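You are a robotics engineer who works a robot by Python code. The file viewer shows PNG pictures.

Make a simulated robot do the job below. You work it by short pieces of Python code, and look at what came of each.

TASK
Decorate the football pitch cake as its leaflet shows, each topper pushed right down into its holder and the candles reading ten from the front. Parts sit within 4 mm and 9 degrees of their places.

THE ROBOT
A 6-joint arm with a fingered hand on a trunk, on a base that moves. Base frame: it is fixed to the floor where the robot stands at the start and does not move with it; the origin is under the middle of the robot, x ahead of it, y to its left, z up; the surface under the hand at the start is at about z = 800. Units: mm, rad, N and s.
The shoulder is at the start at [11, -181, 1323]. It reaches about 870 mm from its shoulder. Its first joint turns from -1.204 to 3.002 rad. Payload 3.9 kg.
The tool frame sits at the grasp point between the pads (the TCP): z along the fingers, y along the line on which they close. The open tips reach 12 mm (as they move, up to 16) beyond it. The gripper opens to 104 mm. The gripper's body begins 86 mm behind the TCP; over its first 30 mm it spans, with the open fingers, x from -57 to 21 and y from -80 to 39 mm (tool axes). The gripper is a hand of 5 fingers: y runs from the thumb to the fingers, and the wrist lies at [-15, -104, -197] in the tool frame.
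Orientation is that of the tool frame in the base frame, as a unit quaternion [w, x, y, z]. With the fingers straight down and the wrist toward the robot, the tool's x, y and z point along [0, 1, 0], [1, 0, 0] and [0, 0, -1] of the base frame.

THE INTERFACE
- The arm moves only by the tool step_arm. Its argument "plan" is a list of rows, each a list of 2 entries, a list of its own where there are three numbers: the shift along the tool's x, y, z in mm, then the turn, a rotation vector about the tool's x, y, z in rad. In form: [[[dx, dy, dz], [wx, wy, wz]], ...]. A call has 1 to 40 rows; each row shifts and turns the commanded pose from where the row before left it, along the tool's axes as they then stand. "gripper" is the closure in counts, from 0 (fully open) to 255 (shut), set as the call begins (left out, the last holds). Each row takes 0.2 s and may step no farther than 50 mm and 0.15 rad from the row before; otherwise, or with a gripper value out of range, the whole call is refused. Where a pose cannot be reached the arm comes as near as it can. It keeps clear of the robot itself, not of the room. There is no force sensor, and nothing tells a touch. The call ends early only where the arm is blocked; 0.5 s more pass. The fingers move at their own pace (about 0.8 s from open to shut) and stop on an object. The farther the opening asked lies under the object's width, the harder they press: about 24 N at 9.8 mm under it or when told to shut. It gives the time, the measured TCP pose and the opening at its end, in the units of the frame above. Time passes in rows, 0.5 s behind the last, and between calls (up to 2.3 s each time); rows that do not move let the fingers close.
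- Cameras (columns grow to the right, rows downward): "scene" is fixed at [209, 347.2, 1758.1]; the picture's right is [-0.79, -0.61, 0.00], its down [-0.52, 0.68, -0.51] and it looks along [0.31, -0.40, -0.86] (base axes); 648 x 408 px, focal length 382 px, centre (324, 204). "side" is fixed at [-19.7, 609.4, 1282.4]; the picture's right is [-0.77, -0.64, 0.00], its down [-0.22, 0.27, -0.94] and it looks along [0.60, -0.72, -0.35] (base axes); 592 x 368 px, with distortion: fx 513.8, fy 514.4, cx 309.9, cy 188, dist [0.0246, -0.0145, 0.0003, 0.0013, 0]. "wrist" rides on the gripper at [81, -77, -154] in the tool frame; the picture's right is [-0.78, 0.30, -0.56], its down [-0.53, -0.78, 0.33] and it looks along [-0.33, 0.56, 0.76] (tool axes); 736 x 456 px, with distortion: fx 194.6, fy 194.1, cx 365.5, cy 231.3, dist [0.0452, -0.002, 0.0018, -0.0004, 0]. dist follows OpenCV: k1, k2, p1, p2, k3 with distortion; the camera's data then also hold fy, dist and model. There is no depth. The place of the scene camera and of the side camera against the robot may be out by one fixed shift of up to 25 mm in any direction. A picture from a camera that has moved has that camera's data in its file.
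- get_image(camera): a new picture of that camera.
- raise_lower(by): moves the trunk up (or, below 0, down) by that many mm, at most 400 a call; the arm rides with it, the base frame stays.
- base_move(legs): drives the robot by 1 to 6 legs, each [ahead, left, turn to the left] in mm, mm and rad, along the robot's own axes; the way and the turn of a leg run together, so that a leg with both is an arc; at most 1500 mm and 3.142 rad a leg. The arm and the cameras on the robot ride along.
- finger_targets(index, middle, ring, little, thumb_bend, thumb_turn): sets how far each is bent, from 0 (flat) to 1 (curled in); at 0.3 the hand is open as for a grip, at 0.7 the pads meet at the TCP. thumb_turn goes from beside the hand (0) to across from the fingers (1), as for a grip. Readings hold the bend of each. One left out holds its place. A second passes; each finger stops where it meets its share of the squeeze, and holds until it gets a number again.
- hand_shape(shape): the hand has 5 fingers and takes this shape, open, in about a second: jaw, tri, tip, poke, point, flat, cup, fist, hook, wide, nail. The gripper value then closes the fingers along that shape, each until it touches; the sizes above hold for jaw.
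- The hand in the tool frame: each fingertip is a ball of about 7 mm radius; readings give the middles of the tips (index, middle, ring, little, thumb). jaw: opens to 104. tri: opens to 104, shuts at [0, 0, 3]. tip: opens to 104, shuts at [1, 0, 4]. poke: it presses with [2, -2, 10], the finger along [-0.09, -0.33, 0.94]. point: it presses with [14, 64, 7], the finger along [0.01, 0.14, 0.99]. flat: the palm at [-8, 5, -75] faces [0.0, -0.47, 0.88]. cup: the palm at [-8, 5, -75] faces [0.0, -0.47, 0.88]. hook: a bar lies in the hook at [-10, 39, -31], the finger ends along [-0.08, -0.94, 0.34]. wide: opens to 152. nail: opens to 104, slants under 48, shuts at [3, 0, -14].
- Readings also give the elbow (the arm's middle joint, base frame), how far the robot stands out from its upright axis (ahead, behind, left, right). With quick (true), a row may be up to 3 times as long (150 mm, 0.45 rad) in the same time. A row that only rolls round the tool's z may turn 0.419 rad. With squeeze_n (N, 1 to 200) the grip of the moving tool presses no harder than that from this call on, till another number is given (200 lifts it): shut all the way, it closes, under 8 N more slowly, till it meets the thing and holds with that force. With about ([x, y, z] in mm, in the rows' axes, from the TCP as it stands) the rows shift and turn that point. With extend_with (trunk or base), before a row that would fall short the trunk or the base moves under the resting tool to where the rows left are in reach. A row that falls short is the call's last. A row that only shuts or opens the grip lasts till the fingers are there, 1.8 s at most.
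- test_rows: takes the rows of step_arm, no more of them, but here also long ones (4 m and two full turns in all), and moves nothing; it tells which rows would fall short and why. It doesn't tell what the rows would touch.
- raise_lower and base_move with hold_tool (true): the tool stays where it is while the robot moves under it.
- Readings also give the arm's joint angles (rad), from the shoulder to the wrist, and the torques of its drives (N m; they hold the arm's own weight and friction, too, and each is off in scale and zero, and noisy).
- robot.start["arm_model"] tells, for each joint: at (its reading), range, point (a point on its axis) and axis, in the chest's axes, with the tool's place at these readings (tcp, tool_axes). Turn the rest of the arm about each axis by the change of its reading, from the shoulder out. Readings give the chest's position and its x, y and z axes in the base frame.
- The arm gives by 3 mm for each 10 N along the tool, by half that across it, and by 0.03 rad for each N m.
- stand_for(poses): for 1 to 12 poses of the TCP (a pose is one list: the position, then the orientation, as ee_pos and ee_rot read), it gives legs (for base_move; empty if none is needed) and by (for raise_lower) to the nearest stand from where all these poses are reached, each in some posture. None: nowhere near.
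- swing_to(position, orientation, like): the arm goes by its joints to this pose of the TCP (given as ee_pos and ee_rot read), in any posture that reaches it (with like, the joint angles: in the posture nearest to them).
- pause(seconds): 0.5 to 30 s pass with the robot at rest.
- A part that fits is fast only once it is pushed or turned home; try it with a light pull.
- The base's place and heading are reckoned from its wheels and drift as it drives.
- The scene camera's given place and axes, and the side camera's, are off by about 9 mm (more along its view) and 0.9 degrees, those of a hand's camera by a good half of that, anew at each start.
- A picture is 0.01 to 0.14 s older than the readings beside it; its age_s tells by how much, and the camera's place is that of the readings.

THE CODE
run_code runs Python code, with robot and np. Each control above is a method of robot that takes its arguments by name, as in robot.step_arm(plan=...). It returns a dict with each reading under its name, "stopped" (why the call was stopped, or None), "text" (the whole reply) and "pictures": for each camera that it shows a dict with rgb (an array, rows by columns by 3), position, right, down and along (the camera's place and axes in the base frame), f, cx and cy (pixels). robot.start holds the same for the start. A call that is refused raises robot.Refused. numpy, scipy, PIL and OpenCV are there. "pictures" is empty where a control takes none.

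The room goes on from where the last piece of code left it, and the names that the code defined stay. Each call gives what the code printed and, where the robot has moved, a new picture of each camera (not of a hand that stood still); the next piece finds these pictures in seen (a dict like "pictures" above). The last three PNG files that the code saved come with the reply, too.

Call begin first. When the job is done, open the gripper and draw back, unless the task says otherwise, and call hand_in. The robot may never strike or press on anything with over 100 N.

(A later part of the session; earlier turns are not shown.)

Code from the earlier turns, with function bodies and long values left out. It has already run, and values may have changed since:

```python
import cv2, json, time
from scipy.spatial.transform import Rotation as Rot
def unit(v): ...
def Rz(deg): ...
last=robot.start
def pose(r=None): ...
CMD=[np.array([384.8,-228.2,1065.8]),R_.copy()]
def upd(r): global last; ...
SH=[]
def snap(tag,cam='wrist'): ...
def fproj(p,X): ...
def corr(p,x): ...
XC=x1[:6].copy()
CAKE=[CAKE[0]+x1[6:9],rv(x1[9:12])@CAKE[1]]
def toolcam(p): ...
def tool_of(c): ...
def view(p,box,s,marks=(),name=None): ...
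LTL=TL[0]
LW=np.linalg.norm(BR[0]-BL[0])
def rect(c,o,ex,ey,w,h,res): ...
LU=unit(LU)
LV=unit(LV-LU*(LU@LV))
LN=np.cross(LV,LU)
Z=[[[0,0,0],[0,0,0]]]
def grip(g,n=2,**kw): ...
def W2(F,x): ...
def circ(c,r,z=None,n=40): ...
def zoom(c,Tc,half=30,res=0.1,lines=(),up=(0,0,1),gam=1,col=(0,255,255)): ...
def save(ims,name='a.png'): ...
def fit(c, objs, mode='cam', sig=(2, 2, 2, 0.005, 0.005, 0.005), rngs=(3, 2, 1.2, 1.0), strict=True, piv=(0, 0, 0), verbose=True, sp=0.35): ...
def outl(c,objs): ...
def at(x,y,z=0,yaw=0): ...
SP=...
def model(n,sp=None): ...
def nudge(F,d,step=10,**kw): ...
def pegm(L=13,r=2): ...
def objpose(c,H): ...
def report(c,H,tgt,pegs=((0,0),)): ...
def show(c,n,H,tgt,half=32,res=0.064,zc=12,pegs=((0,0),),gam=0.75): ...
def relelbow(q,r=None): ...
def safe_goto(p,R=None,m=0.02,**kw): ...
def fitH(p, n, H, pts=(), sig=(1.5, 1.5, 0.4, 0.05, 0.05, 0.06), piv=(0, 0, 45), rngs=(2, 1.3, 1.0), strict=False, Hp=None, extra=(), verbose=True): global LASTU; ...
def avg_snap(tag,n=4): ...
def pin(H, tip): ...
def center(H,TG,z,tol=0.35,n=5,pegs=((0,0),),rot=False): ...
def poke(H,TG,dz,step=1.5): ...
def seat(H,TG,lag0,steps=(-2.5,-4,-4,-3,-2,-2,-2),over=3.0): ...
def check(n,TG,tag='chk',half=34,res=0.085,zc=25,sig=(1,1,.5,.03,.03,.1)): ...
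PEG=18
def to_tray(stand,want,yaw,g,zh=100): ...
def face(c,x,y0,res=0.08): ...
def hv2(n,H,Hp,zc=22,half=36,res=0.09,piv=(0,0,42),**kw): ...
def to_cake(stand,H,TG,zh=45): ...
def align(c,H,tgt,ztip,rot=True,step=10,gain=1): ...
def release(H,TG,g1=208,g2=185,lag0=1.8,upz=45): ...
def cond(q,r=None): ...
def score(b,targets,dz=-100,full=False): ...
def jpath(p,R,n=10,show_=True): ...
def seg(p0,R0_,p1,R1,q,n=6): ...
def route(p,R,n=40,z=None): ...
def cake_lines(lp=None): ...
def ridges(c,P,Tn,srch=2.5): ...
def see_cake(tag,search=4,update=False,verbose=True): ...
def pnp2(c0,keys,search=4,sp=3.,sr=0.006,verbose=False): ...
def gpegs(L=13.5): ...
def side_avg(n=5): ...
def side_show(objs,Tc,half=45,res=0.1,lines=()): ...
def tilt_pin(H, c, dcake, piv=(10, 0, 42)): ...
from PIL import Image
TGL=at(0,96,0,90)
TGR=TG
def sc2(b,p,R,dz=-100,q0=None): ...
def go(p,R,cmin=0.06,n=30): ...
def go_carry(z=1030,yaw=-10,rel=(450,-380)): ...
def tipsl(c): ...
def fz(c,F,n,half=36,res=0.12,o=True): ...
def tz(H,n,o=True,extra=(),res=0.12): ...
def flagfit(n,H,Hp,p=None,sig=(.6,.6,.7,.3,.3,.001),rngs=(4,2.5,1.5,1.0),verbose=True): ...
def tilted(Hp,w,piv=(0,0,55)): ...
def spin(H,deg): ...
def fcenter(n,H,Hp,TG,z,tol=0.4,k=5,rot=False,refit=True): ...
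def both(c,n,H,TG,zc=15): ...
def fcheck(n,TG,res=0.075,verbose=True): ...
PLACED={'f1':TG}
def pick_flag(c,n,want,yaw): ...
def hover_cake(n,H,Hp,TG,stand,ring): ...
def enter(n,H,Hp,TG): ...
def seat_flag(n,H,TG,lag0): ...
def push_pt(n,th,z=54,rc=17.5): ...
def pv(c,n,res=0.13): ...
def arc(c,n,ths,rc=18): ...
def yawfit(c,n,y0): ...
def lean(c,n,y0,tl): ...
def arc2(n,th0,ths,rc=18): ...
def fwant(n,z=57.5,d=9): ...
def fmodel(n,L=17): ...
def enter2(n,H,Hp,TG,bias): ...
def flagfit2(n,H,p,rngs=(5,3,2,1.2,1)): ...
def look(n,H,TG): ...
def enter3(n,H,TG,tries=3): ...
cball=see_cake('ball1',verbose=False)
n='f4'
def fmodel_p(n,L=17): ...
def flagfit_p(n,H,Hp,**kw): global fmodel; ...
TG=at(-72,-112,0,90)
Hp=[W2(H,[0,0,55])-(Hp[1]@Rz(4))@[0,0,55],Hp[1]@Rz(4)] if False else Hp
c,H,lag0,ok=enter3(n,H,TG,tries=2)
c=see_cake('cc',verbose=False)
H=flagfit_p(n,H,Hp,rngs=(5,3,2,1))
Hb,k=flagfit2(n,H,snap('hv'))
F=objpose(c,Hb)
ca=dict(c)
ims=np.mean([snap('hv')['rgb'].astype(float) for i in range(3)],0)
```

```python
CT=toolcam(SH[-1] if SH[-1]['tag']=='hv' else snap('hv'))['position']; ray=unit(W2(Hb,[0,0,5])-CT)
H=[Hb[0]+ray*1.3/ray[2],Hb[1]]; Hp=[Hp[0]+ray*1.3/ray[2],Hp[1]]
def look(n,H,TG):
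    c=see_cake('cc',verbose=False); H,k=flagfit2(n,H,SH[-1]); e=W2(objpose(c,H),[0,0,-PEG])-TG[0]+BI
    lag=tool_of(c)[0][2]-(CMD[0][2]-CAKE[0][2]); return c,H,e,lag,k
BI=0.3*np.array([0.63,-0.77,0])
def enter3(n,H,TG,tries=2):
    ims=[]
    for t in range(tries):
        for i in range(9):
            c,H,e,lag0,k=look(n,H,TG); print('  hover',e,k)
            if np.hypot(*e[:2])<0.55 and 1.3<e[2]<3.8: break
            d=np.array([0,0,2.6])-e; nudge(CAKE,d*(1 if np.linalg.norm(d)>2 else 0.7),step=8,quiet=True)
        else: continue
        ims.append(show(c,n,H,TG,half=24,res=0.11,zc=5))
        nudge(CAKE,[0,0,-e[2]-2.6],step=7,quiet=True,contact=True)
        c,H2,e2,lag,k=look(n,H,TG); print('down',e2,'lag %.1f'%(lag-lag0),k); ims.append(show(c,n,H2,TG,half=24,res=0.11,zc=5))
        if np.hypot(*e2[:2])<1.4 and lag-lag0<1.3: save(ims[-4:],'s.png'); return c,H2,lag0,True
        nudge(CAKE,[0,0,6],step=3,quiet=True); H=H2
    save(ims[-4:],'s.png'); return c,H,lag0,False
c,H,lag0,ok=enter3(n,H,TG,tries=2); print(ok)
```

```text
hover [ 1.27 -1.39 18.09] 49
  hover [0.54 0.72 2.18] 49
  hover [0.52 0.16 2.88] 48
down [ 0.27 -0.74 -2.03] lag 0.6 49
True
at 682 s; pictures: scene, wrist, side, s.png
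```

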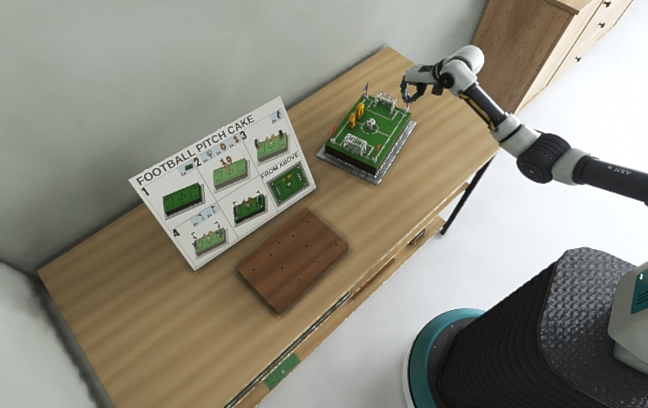

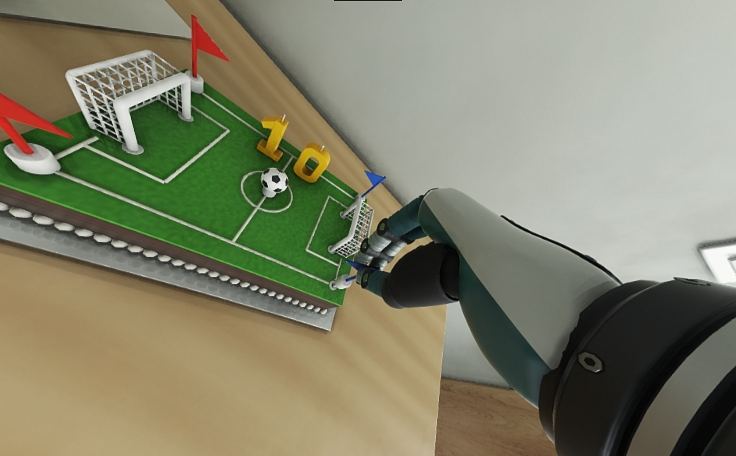

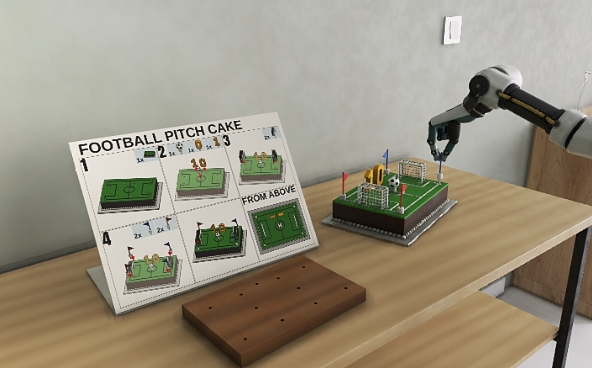

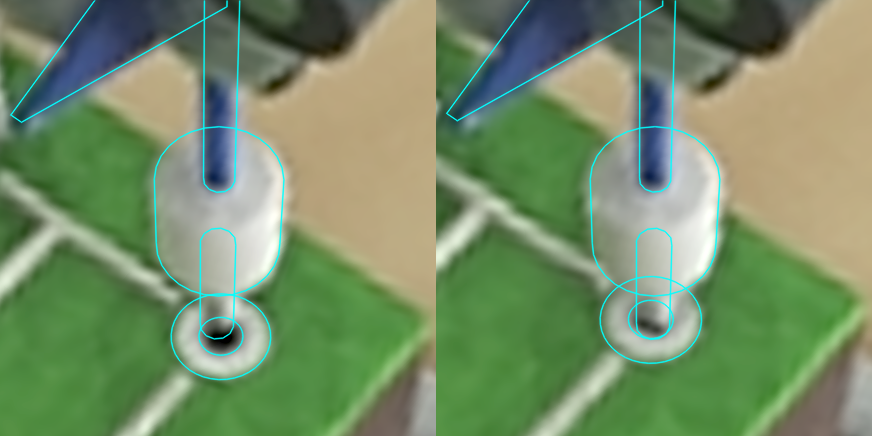

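```python
ims=[]
for i in range(2):
    nudge(CAKE,[-0.15,0.3,-2.2],step=2,quiet=True,contact=True); c,H2,e2,lag,k=look(n,H,TG); print(e2,'lag %.1f'%(lag-lag0),np.array(last['joint torques'])[[0,3,5]]); ims.append(show(c,n,H2,TG,half=24,res=0.08,zc=5))
    if lag-lag0>1.8: break
save(ims,'s.png')
```

```text
[-0.21 -0.53 -5.11] lag -0.3 [25.15  7.2   1.21]
[-0.21  0.48 -6.73] lag 0.3 [25.55  6.8   1.2 ]
at 683 s; pictures: scene, wrist, side, s.png
```

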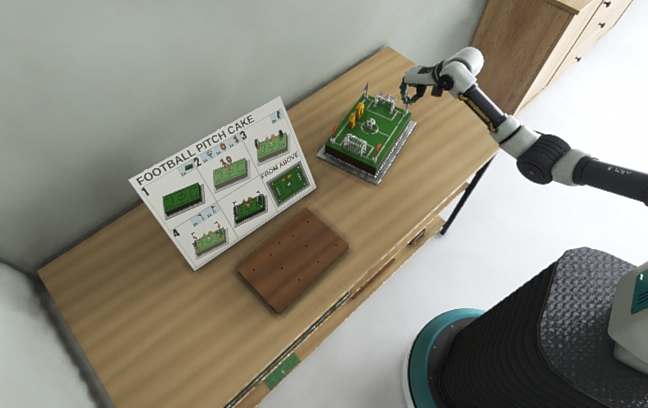

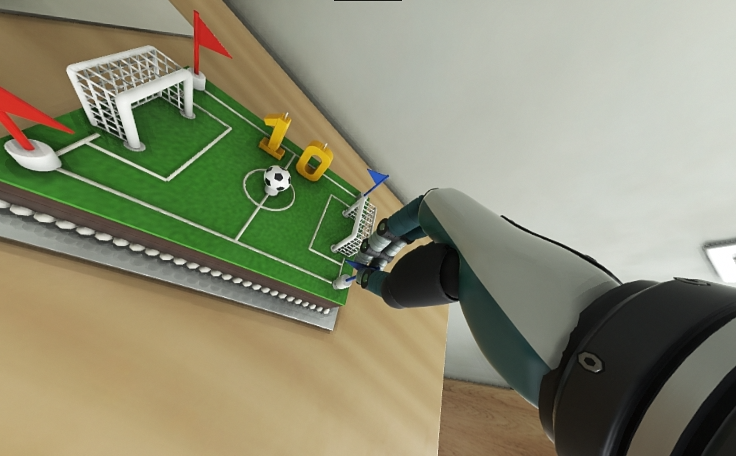

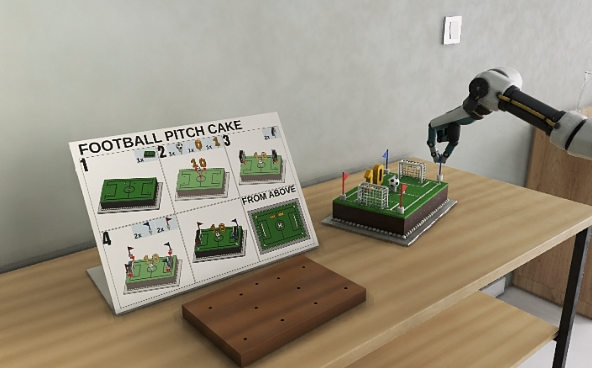

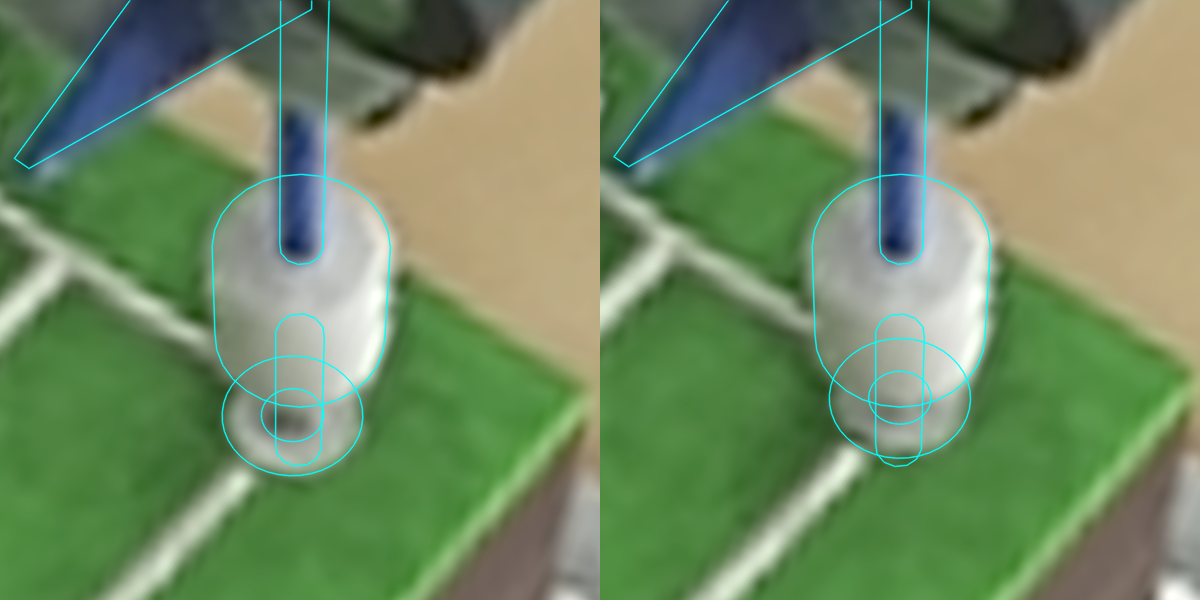

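```python
H=H2
for dz in (-4,-3.5,-2.5,-1.5,-1.2,-1.2,-1.0):
    c,lag=poke(H,TG,dz,step=2); z=W2(objpose(c,H),[0,0,-PEG])[2]
    if (lag-lag0>1.7) or z<-20.0: break
ims=[zoom(c,W2(TG,[0,0,28]),42,0.1,outl(c,[(model(n),TG)]),gam=.8)[0]]
if z<-17.0:
    poke(H,TG,1.0); grip(228,n=2); grip(200,n=2)
    c,F,ims=fcheck(n,TG)
save(ims,'s.png')
```

```text
tip [ -0.19   0.68 -10.4 ] lag 1.4 tq [24.96  7.3   1.21] 0.0
tip [ -0.35   0.46 -15.23] lag 0.1 tq [26.76  7.03  1.19] 0.0
tip [ -0.09   0.36 -16.97] lag 0.9 tq [25.18  7.25  1.24] 0.0
tip [ -0.3    1.15 -17.78] lag 1.5 tq [24.63  6.92  0.99] 0.0
tip [ -0.06   1.62 -18.16] lag 2.4 tq [23.15  5.94  0.79] 0.0
tip [ -0.36   1.18 -18.91] lag 2.8 tq [23.45  5.8   0.6 ] 0.0
tip [ -0.41   1.1  -18.57] lag 2.2 tq [23.17  6.26  0.47] 0.0
open 11.8 tips [[9.0, 12.0, 4.4], [-9.1, 11.3, 5.5], [-25.0, -8.2, -56.2], [-37.1, -7.9, -62.9], [0.6, -13.1, 3.1]] bend [0.66, 0.66, 0.96, 0.97, 0.66, 1.0]
open 22.7 tips [[8.8, 17.5, 3.6], [-8.8, 17.9, 4.7], [-25.1, -8.1, -54.6], [-35.9, -8.6, -61.8], [-0.1, -19.3, 2.7]] bend [0.61, 0.61, 0.95, 0.96, 0.62, 1.0]
fit n 137 mad 0.13 d [-0.62  0.65  0.03] [0.15 0.51 2.  ] bias -0.03
f4 offset [-0.62  0.65  0.03] rot [0.15 0.51 2.  ]
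at 689 s; pictures: scene, wrist, side, s.png
```

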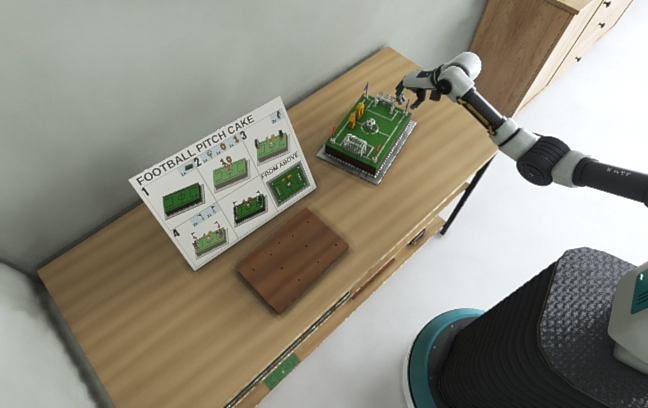

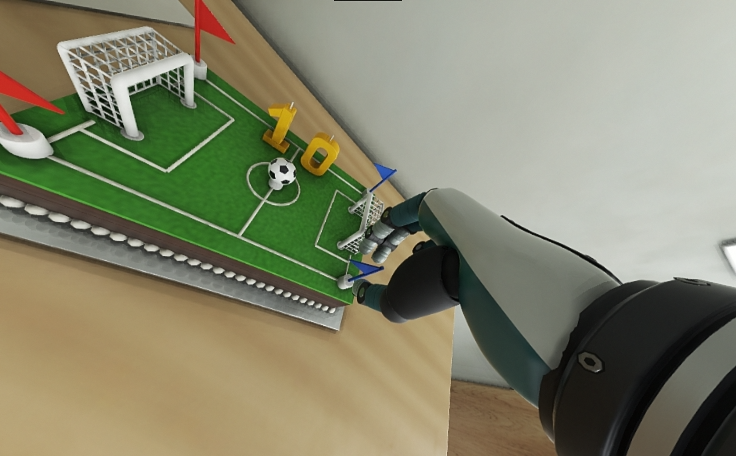

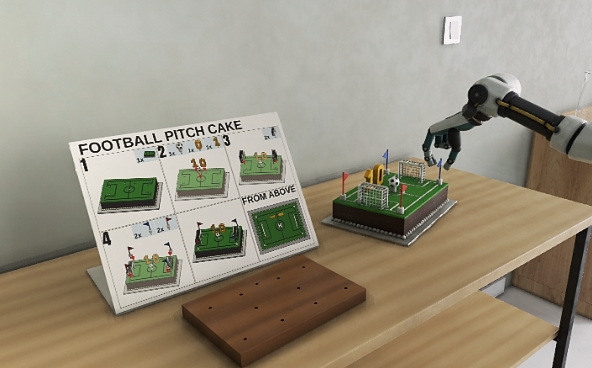

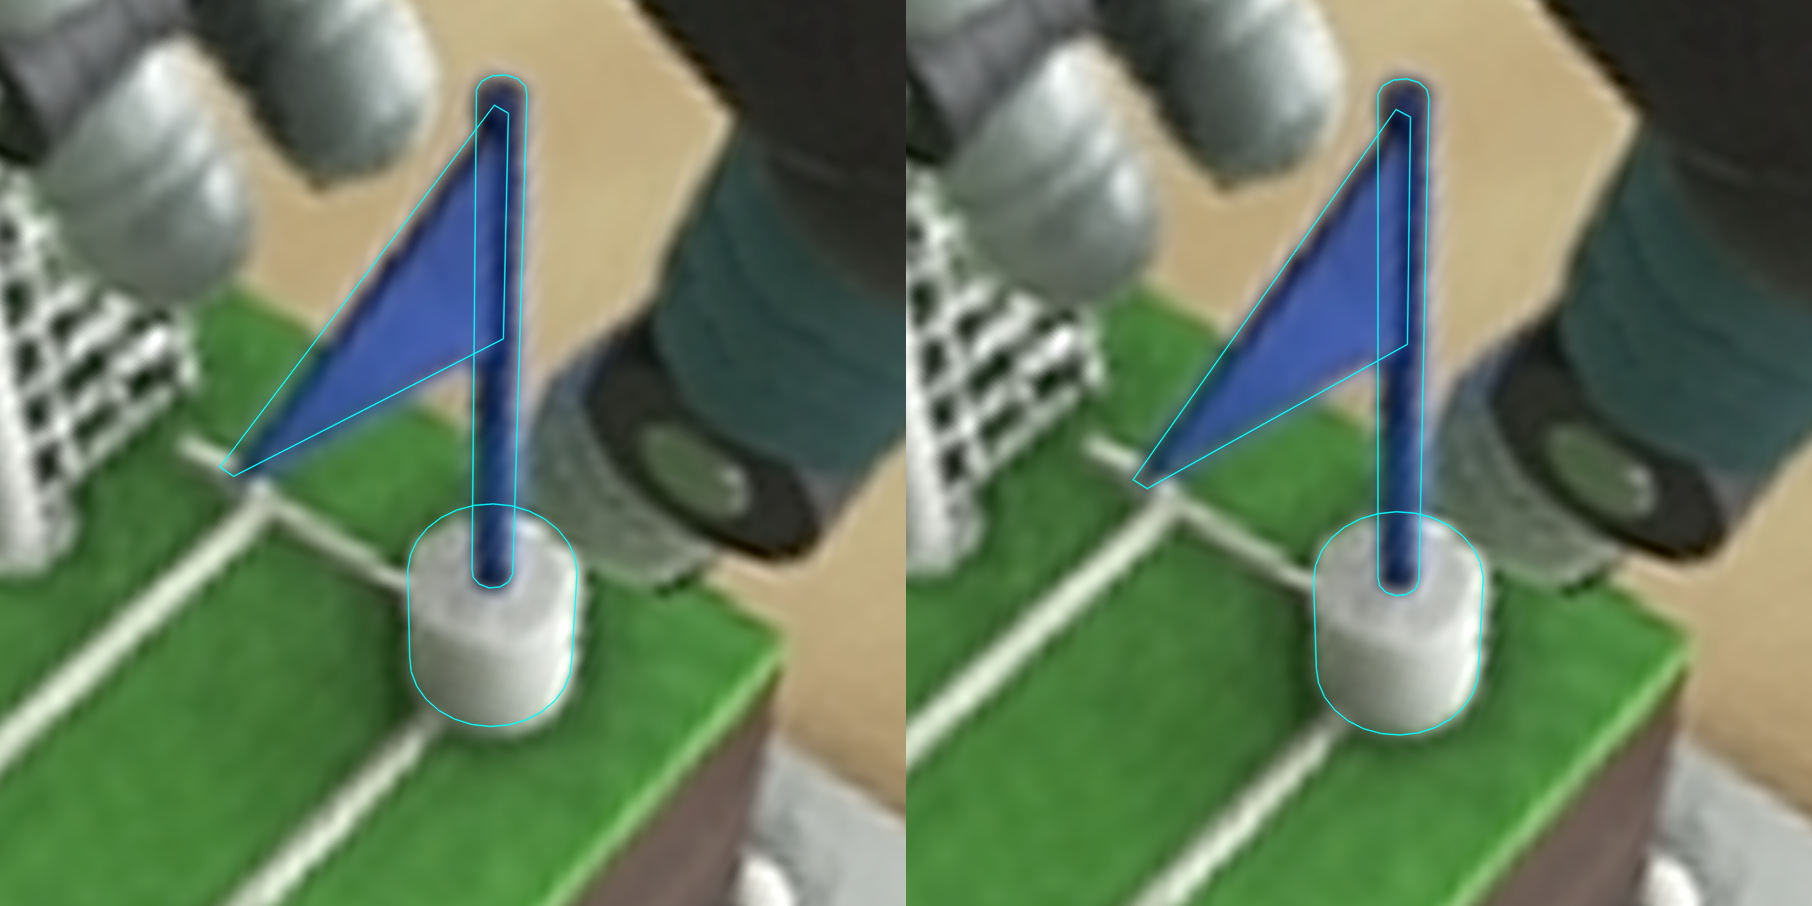

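```python
PLACED['f4']=TG
nudge(CAKE,[0,0,35],step=8,quiet=True)
ALL=dict(PLACED); ALL.update(gL=TGL,gR=TGR,ball=at(0,0,0,0),c1=at(52,24,0,0),c0=at(52,-24,0,0))
V=[see_cake('fin1')]
safe_goto([CMD[0][0],CMD[0][1],1000],step=20); V.append(see_cake('fin2'))
c=V[0]
view(c,(0,0,420,350),3.5,[(fproj(c,l),(0,255,255),'l') for l in outl(c,[(model(k),T_) for k,T_ in ALL.items()])],'r.png')
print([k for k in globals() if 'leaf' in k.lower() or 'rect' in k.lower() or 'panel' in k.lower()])
print([(i,p['tag']) for i,p in enumerate(SH)][:60])
```

```text
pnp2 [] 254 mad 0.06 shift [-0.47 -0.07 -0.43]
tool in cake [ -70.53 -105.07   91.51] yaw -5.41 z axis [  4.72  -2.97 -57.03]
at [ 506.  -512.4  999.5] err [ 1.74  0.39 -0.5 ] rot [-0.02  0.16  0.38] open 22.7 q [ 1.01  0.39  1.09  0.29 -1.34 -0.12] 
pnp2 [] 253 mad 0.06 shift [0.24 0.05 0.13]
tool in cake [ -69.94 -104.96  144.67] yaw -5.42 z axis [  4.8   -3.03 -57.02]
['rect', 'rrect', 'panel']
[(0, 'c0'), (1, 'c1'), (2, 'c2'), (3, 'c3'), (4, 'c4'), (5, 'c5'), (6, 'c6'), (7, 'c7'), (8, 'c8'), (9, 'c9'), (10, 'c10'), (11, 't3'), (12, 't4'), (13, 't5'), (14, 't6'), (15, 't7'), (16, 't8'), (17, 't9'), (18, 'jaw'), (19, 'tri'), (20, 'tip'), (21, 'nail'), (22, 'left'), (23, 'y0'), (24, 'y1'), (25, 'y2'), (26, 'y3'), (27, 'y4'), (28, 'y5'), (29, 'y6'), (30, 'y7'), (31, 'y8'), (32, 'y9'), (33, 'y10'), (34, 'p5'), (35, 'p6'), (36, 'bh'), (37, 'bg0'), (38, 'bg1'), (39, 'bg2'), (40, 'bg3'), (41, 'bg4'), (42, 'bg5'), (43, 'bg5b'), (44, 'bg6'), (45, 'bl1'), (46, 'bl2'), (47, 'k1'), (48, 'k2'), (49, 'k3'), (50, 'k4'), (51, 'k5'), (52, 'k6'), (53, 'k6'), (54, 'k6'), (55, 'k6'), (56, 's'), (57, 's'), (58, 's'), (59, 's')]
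at 692 s; pictures: scene, wrist, side, r.png
```

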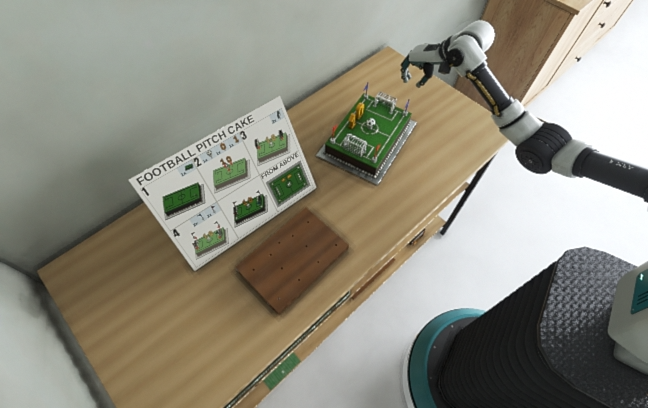

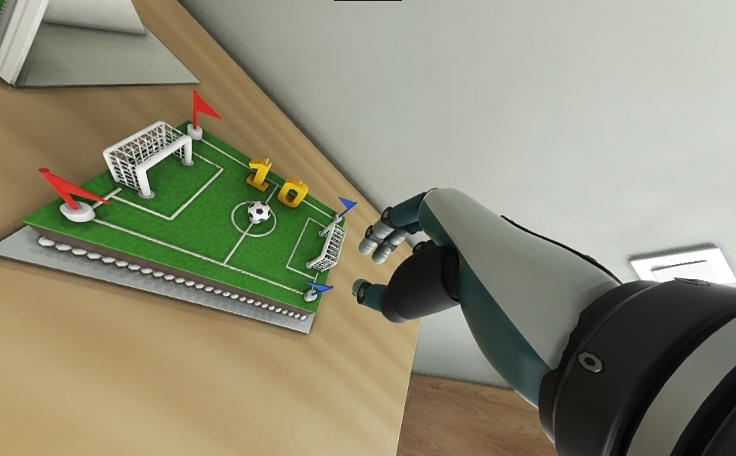

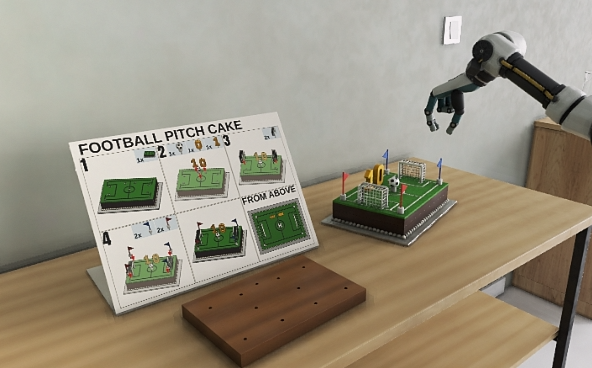

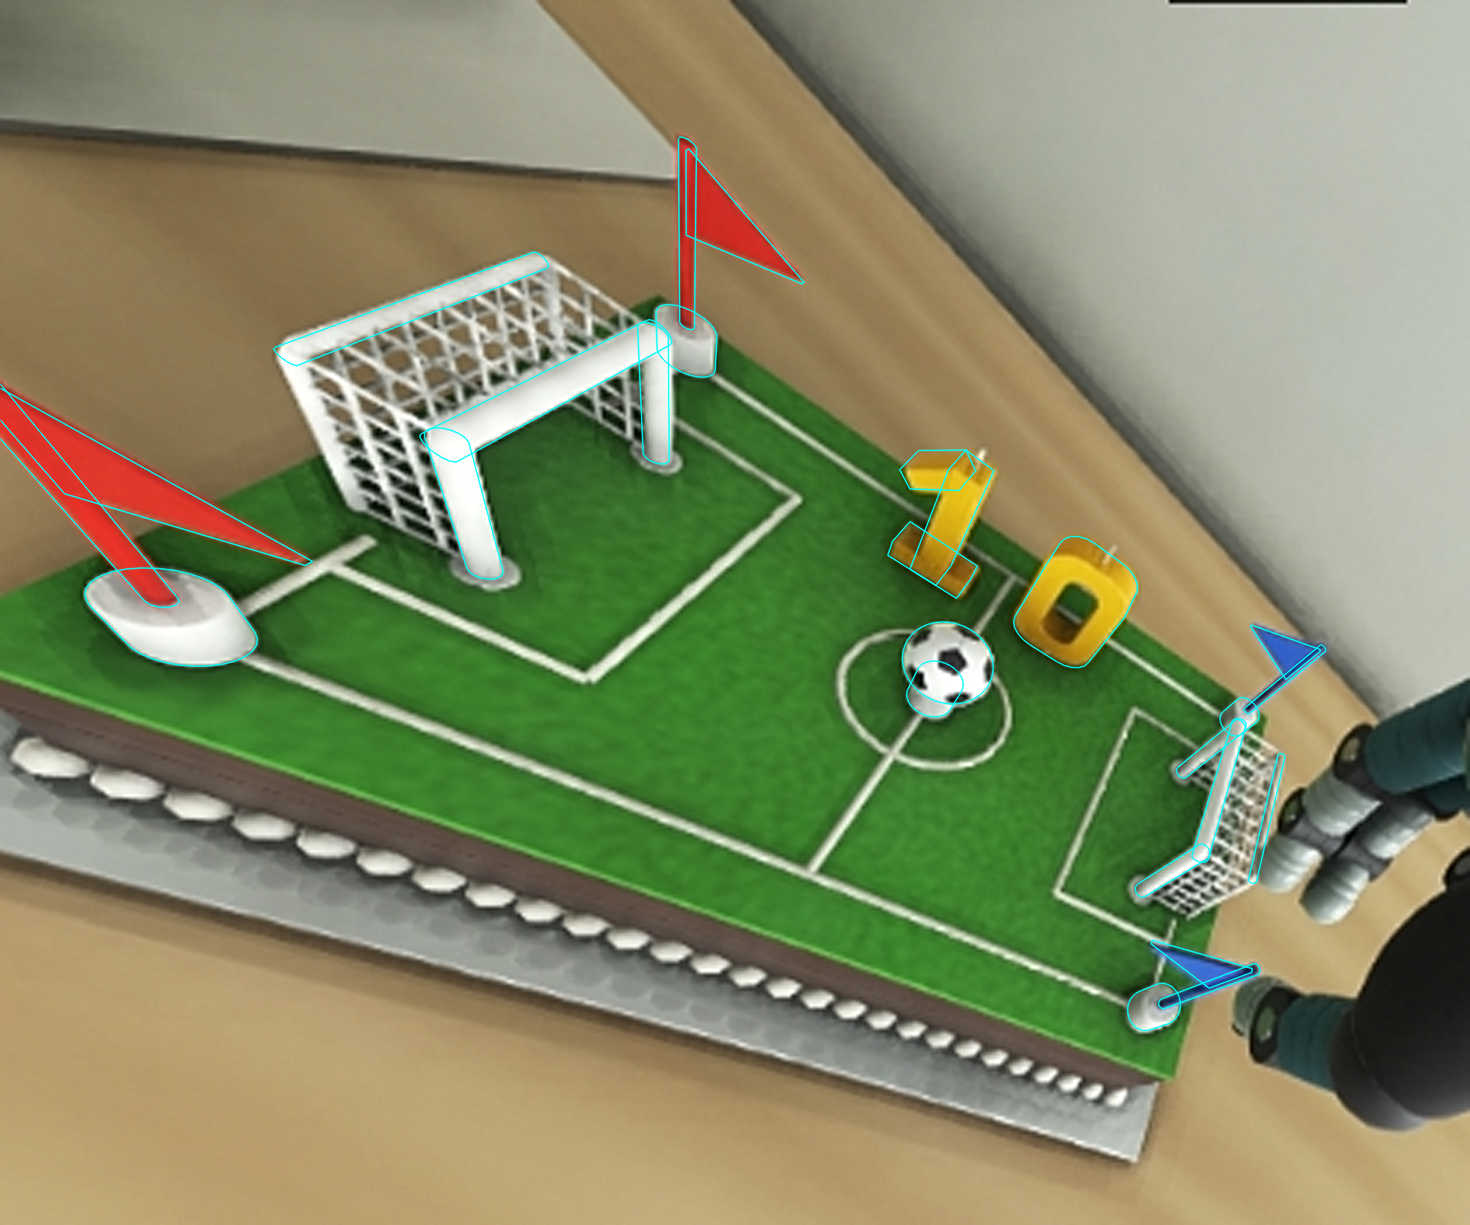

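```python
# best stored views of the two last panels
def leafpt(u,v): return LTL+u*LU+v*LV
print(LW, LU, LV)
cands=[]
for i,p in enumerate(SH):
    if p['rgb'].shape[1]!=736: continue
    cw=corr(p,XC); X=leafpt(LW*0.83,185); d=X-cw['position']; 
    if d@np.array(cw['along'])<30: continue
    uv=fproj(cw,X[None])[0]
    if 70<uv[0]<330 and 70<uv[1]<390: cands.append((round(float(np.linalg.norm(d)/max(0.2,abs(unit(d)@LN))**0.5*(unit(d)@np.array(cw['along']))**1.5)),i,p['tag']))
cands.sort(); print(cands[:12])
ims=[zoom(cball,[0,0,23],20,0.05,up=(1,0,0),gam=.9)[0]]; print(cball['position'])
save(ims,'s.png')
```

```text
418.54056200234345 [-0.24 -0.97  0.  ] [-0.47  0.11 -0.88]
[(141, 281, 'pk'), (141, 282, 'pk'), (141, 283, 'pk'), (141, 284, 'chk'), (142, 280, 'pk'), (144, 279, 'pk'), (145, 278, 'pk'), (147, 277, 'pk'), (151, 276, 'pk'), (153, 275, 'pk'), (156, 274, 'pk'), (157, 273, 'pk')]
[-31.19 -38.6  224.43]
at 692 s; pictures: s.png
```

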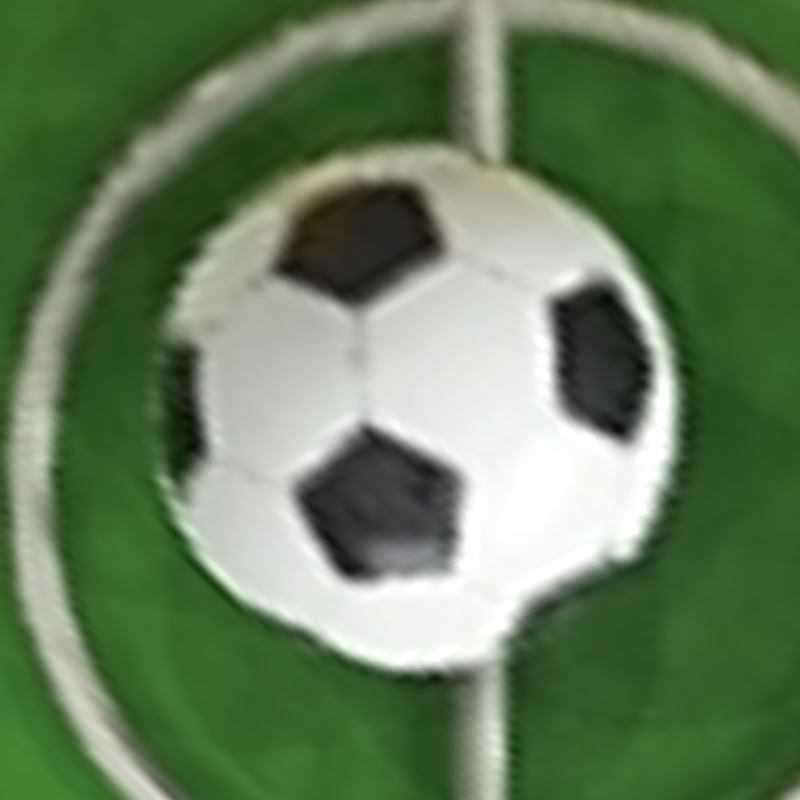

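```python
phi=(1+5**.5)/2
IC=np.array([v for s in(1,-1) for t in(1,-1) for v in([s,0,t*phi],[t*phi,s,0],[0,t*phi,s])],float); IC/=np.linalg.norm(IC,axis=1)[:,None]
def ballyaw(c):
    F,U=fit(c,[(model('ball'),at(0,0,0,0))],'obj',sig=(1,1,.3,.01,.01,.001),rngs=(2.5,1.5,1),strict=False,verbose=False)
    C=W2(F,[0,0,SP['ball'][0]]); Rb=SP['ball'][1]; v=unit(c['position']-C)
    k=np.arange(20000)+.5; z=1-2*k/20000; a=np.pi*(1+5**.5)*k; D=np.c_[np.sqrt(1-z*z)*np.cos(a),np.sqrt(1-z*z)*np.sin(a),z]; D=D[D@v>0.35]
    uv=fproj(c,C+Rb*D).astype(np.float32); g=cv2.remap(c['rgb'].astype(np.float32).mean(2),uv[None,:,0],uv[None,:,1],cv2.INTER_LINEAR)[0]
    ys=np.arange(-20,20.1,0.5); sc=[np.corrcoef(g,1/(1+np.exp((np.degrees(np.arccos(np.clip((D@(IC@Rz(y).T).T).max(1),-1,1)))-17.5)/2)))[0,1] for y in ys]
    print('ball off',F[0],'yaw',ys[np.argmin(sc)],'corr %.2f'%min(sc))
for c_ in (cball,V[0],V[1]): ballyaw(c_)
ps=[SH[i] for i in (281,282,283,284)]
im=np.mean([rect(corr(p,XC),leafpt(LW*0.64,125),LU,LV,160,150,0.12).astype(float) for p in ps[-1:]],0).astype(np.uint8)
Image.fromarray(im).save('s.png')
```

```text
ball off [-0.4  -0.68 -0.05] yaw 5.5 corr -0.89
ball off [-0.28 -0.58  0.01] yaw 5.5 corr -0.93
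ball off [-0.25 -0.68 -0.  ] yaw 4.5 corr -0.92
at 692 s; pictures: s.png
```

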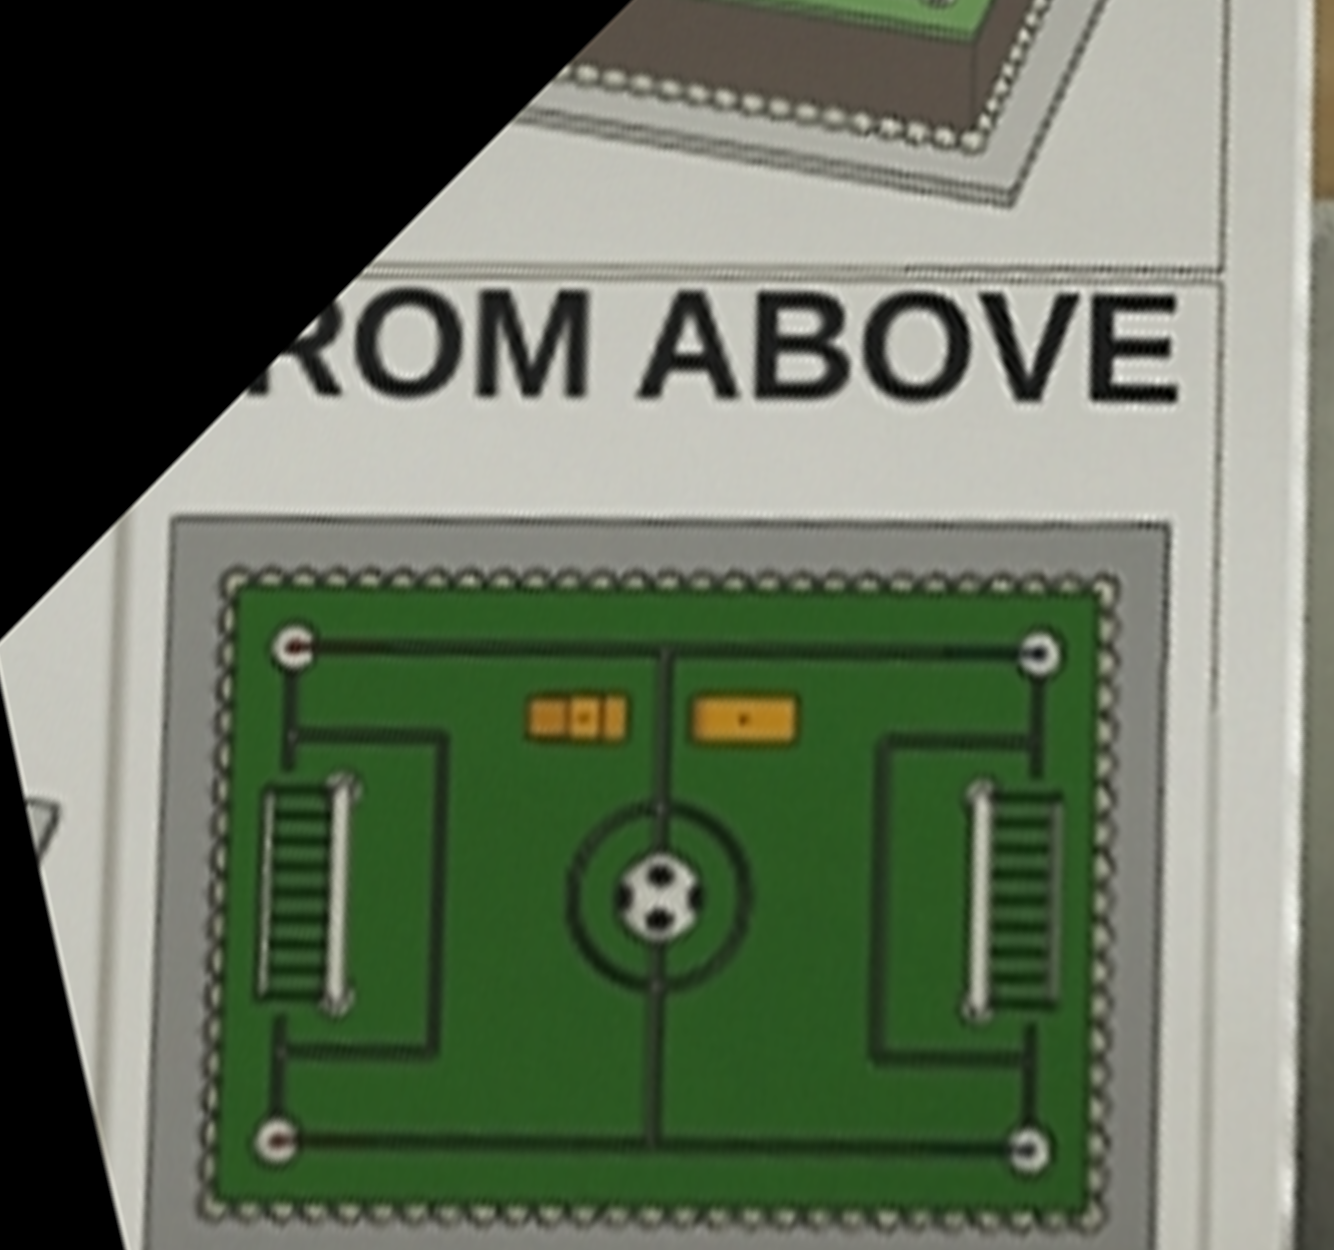

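```python
for k,T_ in ALL.items():
    if k=='ball': continue
    out=[]
    for c_ in (V[0],V[1],cball):
        if k=='f4' and c_ is cball: continue
        uv=fproj(c_,W2(T_,[0,0,30])[None])[0]
        if not(10<uv[0]<400 and 10<uv[1]<440): continue
        F,U=fit(c_,[(model(k),T_)],'obj',sig=(.7,.7,1,.01,.01,.1),rngs=(2.5,1.5,1),strict=False,verbose=False)
        out.append('%s yaw %.1f'%(np.round(F[0]-T_[0],1),np.degrees(Rot.from_matrix(F[1]@T_[1].T).as_rotvec())[2]))
    print(k,' | '.join(out))
safe_goto([CMD[0][0],CMD[0][1],1045],step=20)
go_carry(z=1060); grip(0,n=5,squeeze_n=200); upd(robot.pause(seconds=2))
print(pose()[0],last['opening'])
sc=robot.get_image(camera='side')['pictures']['side']['rgb']; Image.fromarray(sc[130:260,300:480]).resize((1260,910),Image.LANCZOS).save('s.png')
```

```text
f1 [-0.2  0.3  0. ] yaw 1.1 | [-0.2  0.3  0.1] yaw 0.4 | [-0.1  0.3  0. ] yaw 1.3
f3 [ 0.2  0.3 -0.3] yaw -0.7 | [ 0.   0.1 -0.1] yaw -1.1
f2 [0.2 0.5 0.1] yaw -1.6 | [0.2 0.4 0.3] yaw -0.9 | [0.  0.5 0.3] yaw -0.5
f4 [-0.6  0.2 -0.4] yaw 2.2 | [-0.6  0.3 -0.3] yaw 4.6
gL [ 0.2 -0.3  0.7] yaw -0.5 | [ 0.4 -0.4  0.8] yaw -0.7
gR [-0.2  0.7 -1.4] yaw 0.5 | [-0.3  0.2 -0.4] yaw -0.1 | [-0.5  0.7 -0.1] yaw 0.1
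c1 [ 0.6 -0.8  0. ] yaw -0.0 | [ 0.4 -0.7  0.3] yaw -0.8 | [ 0.7 -0.7 -0.2] yaw -0.0
c0 [0.6 0.3 0.6] yaw -1.3 | [0.7 0.3 0.8] yaw -1.0 | [0.9 0.2 0.8] yaw -0.2
at [ 505.2 -511.6 1045. ] err [0.94 1.19 0.  ] rot [-0.02  0.32  0.38] open 22.7 q [ 1.09  0.39  1.1   0.28 -1.43 -0.12] 
direct [  0.19   0.09 367.36]
at [ 280.8 -471.5 1058.7] err [ 2.13  1.24 -1.3 ] rot [-0.08  0.08  0.42] open 22.7 q [ 0.42  0.97  2.23  0.84 -1.75  0.65] 
open 104.1 tips [[9.5, 59.5, 2.0], [-8.9, 59.2, 4.4], [-25.1, -8.1, -54.6], [-35.9, -8.6, -61.8], [0.0, -59.5, 1.2]] bend [0.3, 0.3, 0.95, 0.96, 0.3, 0.97]
[ 280.8 -471.6 1058.7] 104.1
at 700 s; pictures: scene, wrist, side, s.png
```

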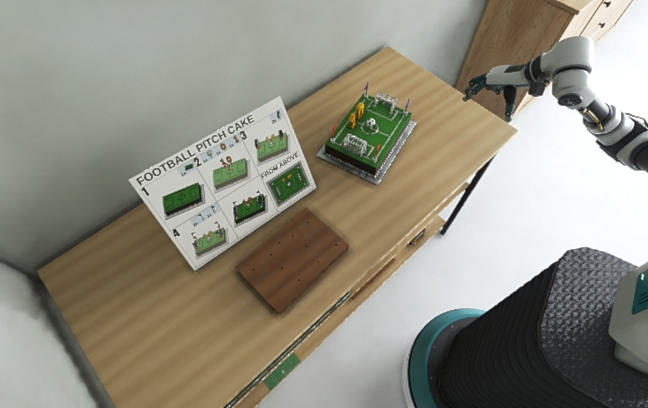

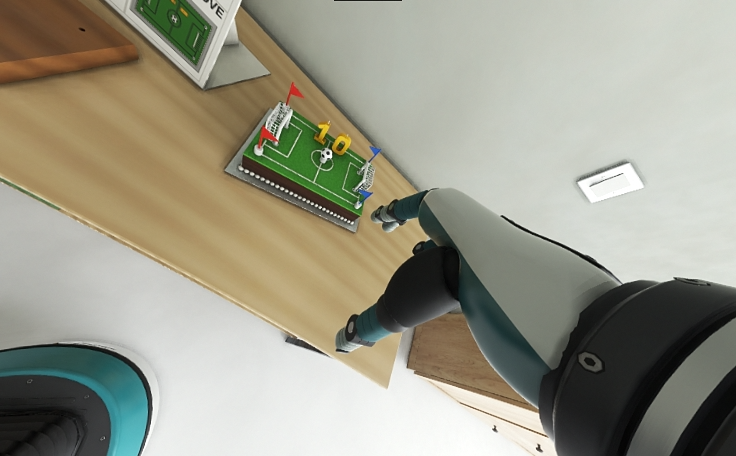

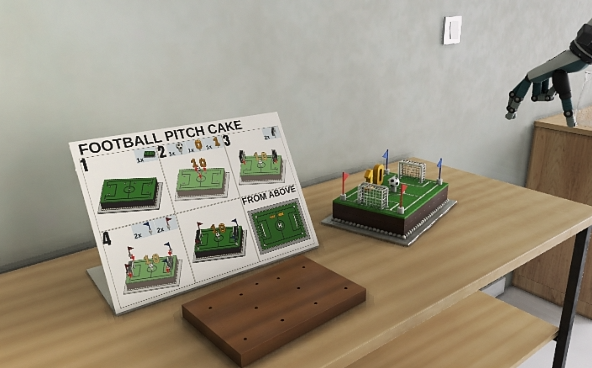

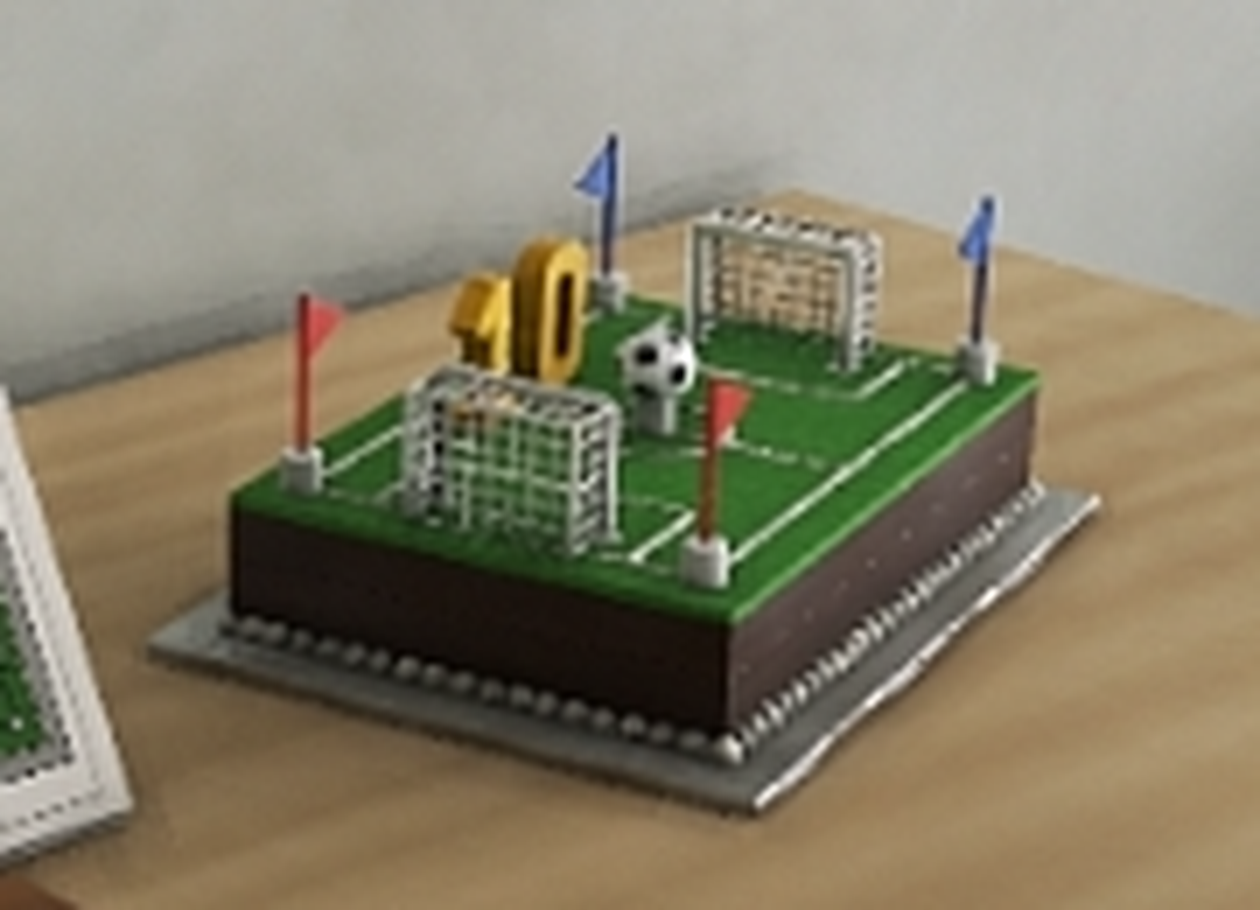

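Request:
hand_in()

```text
Handed in.
```

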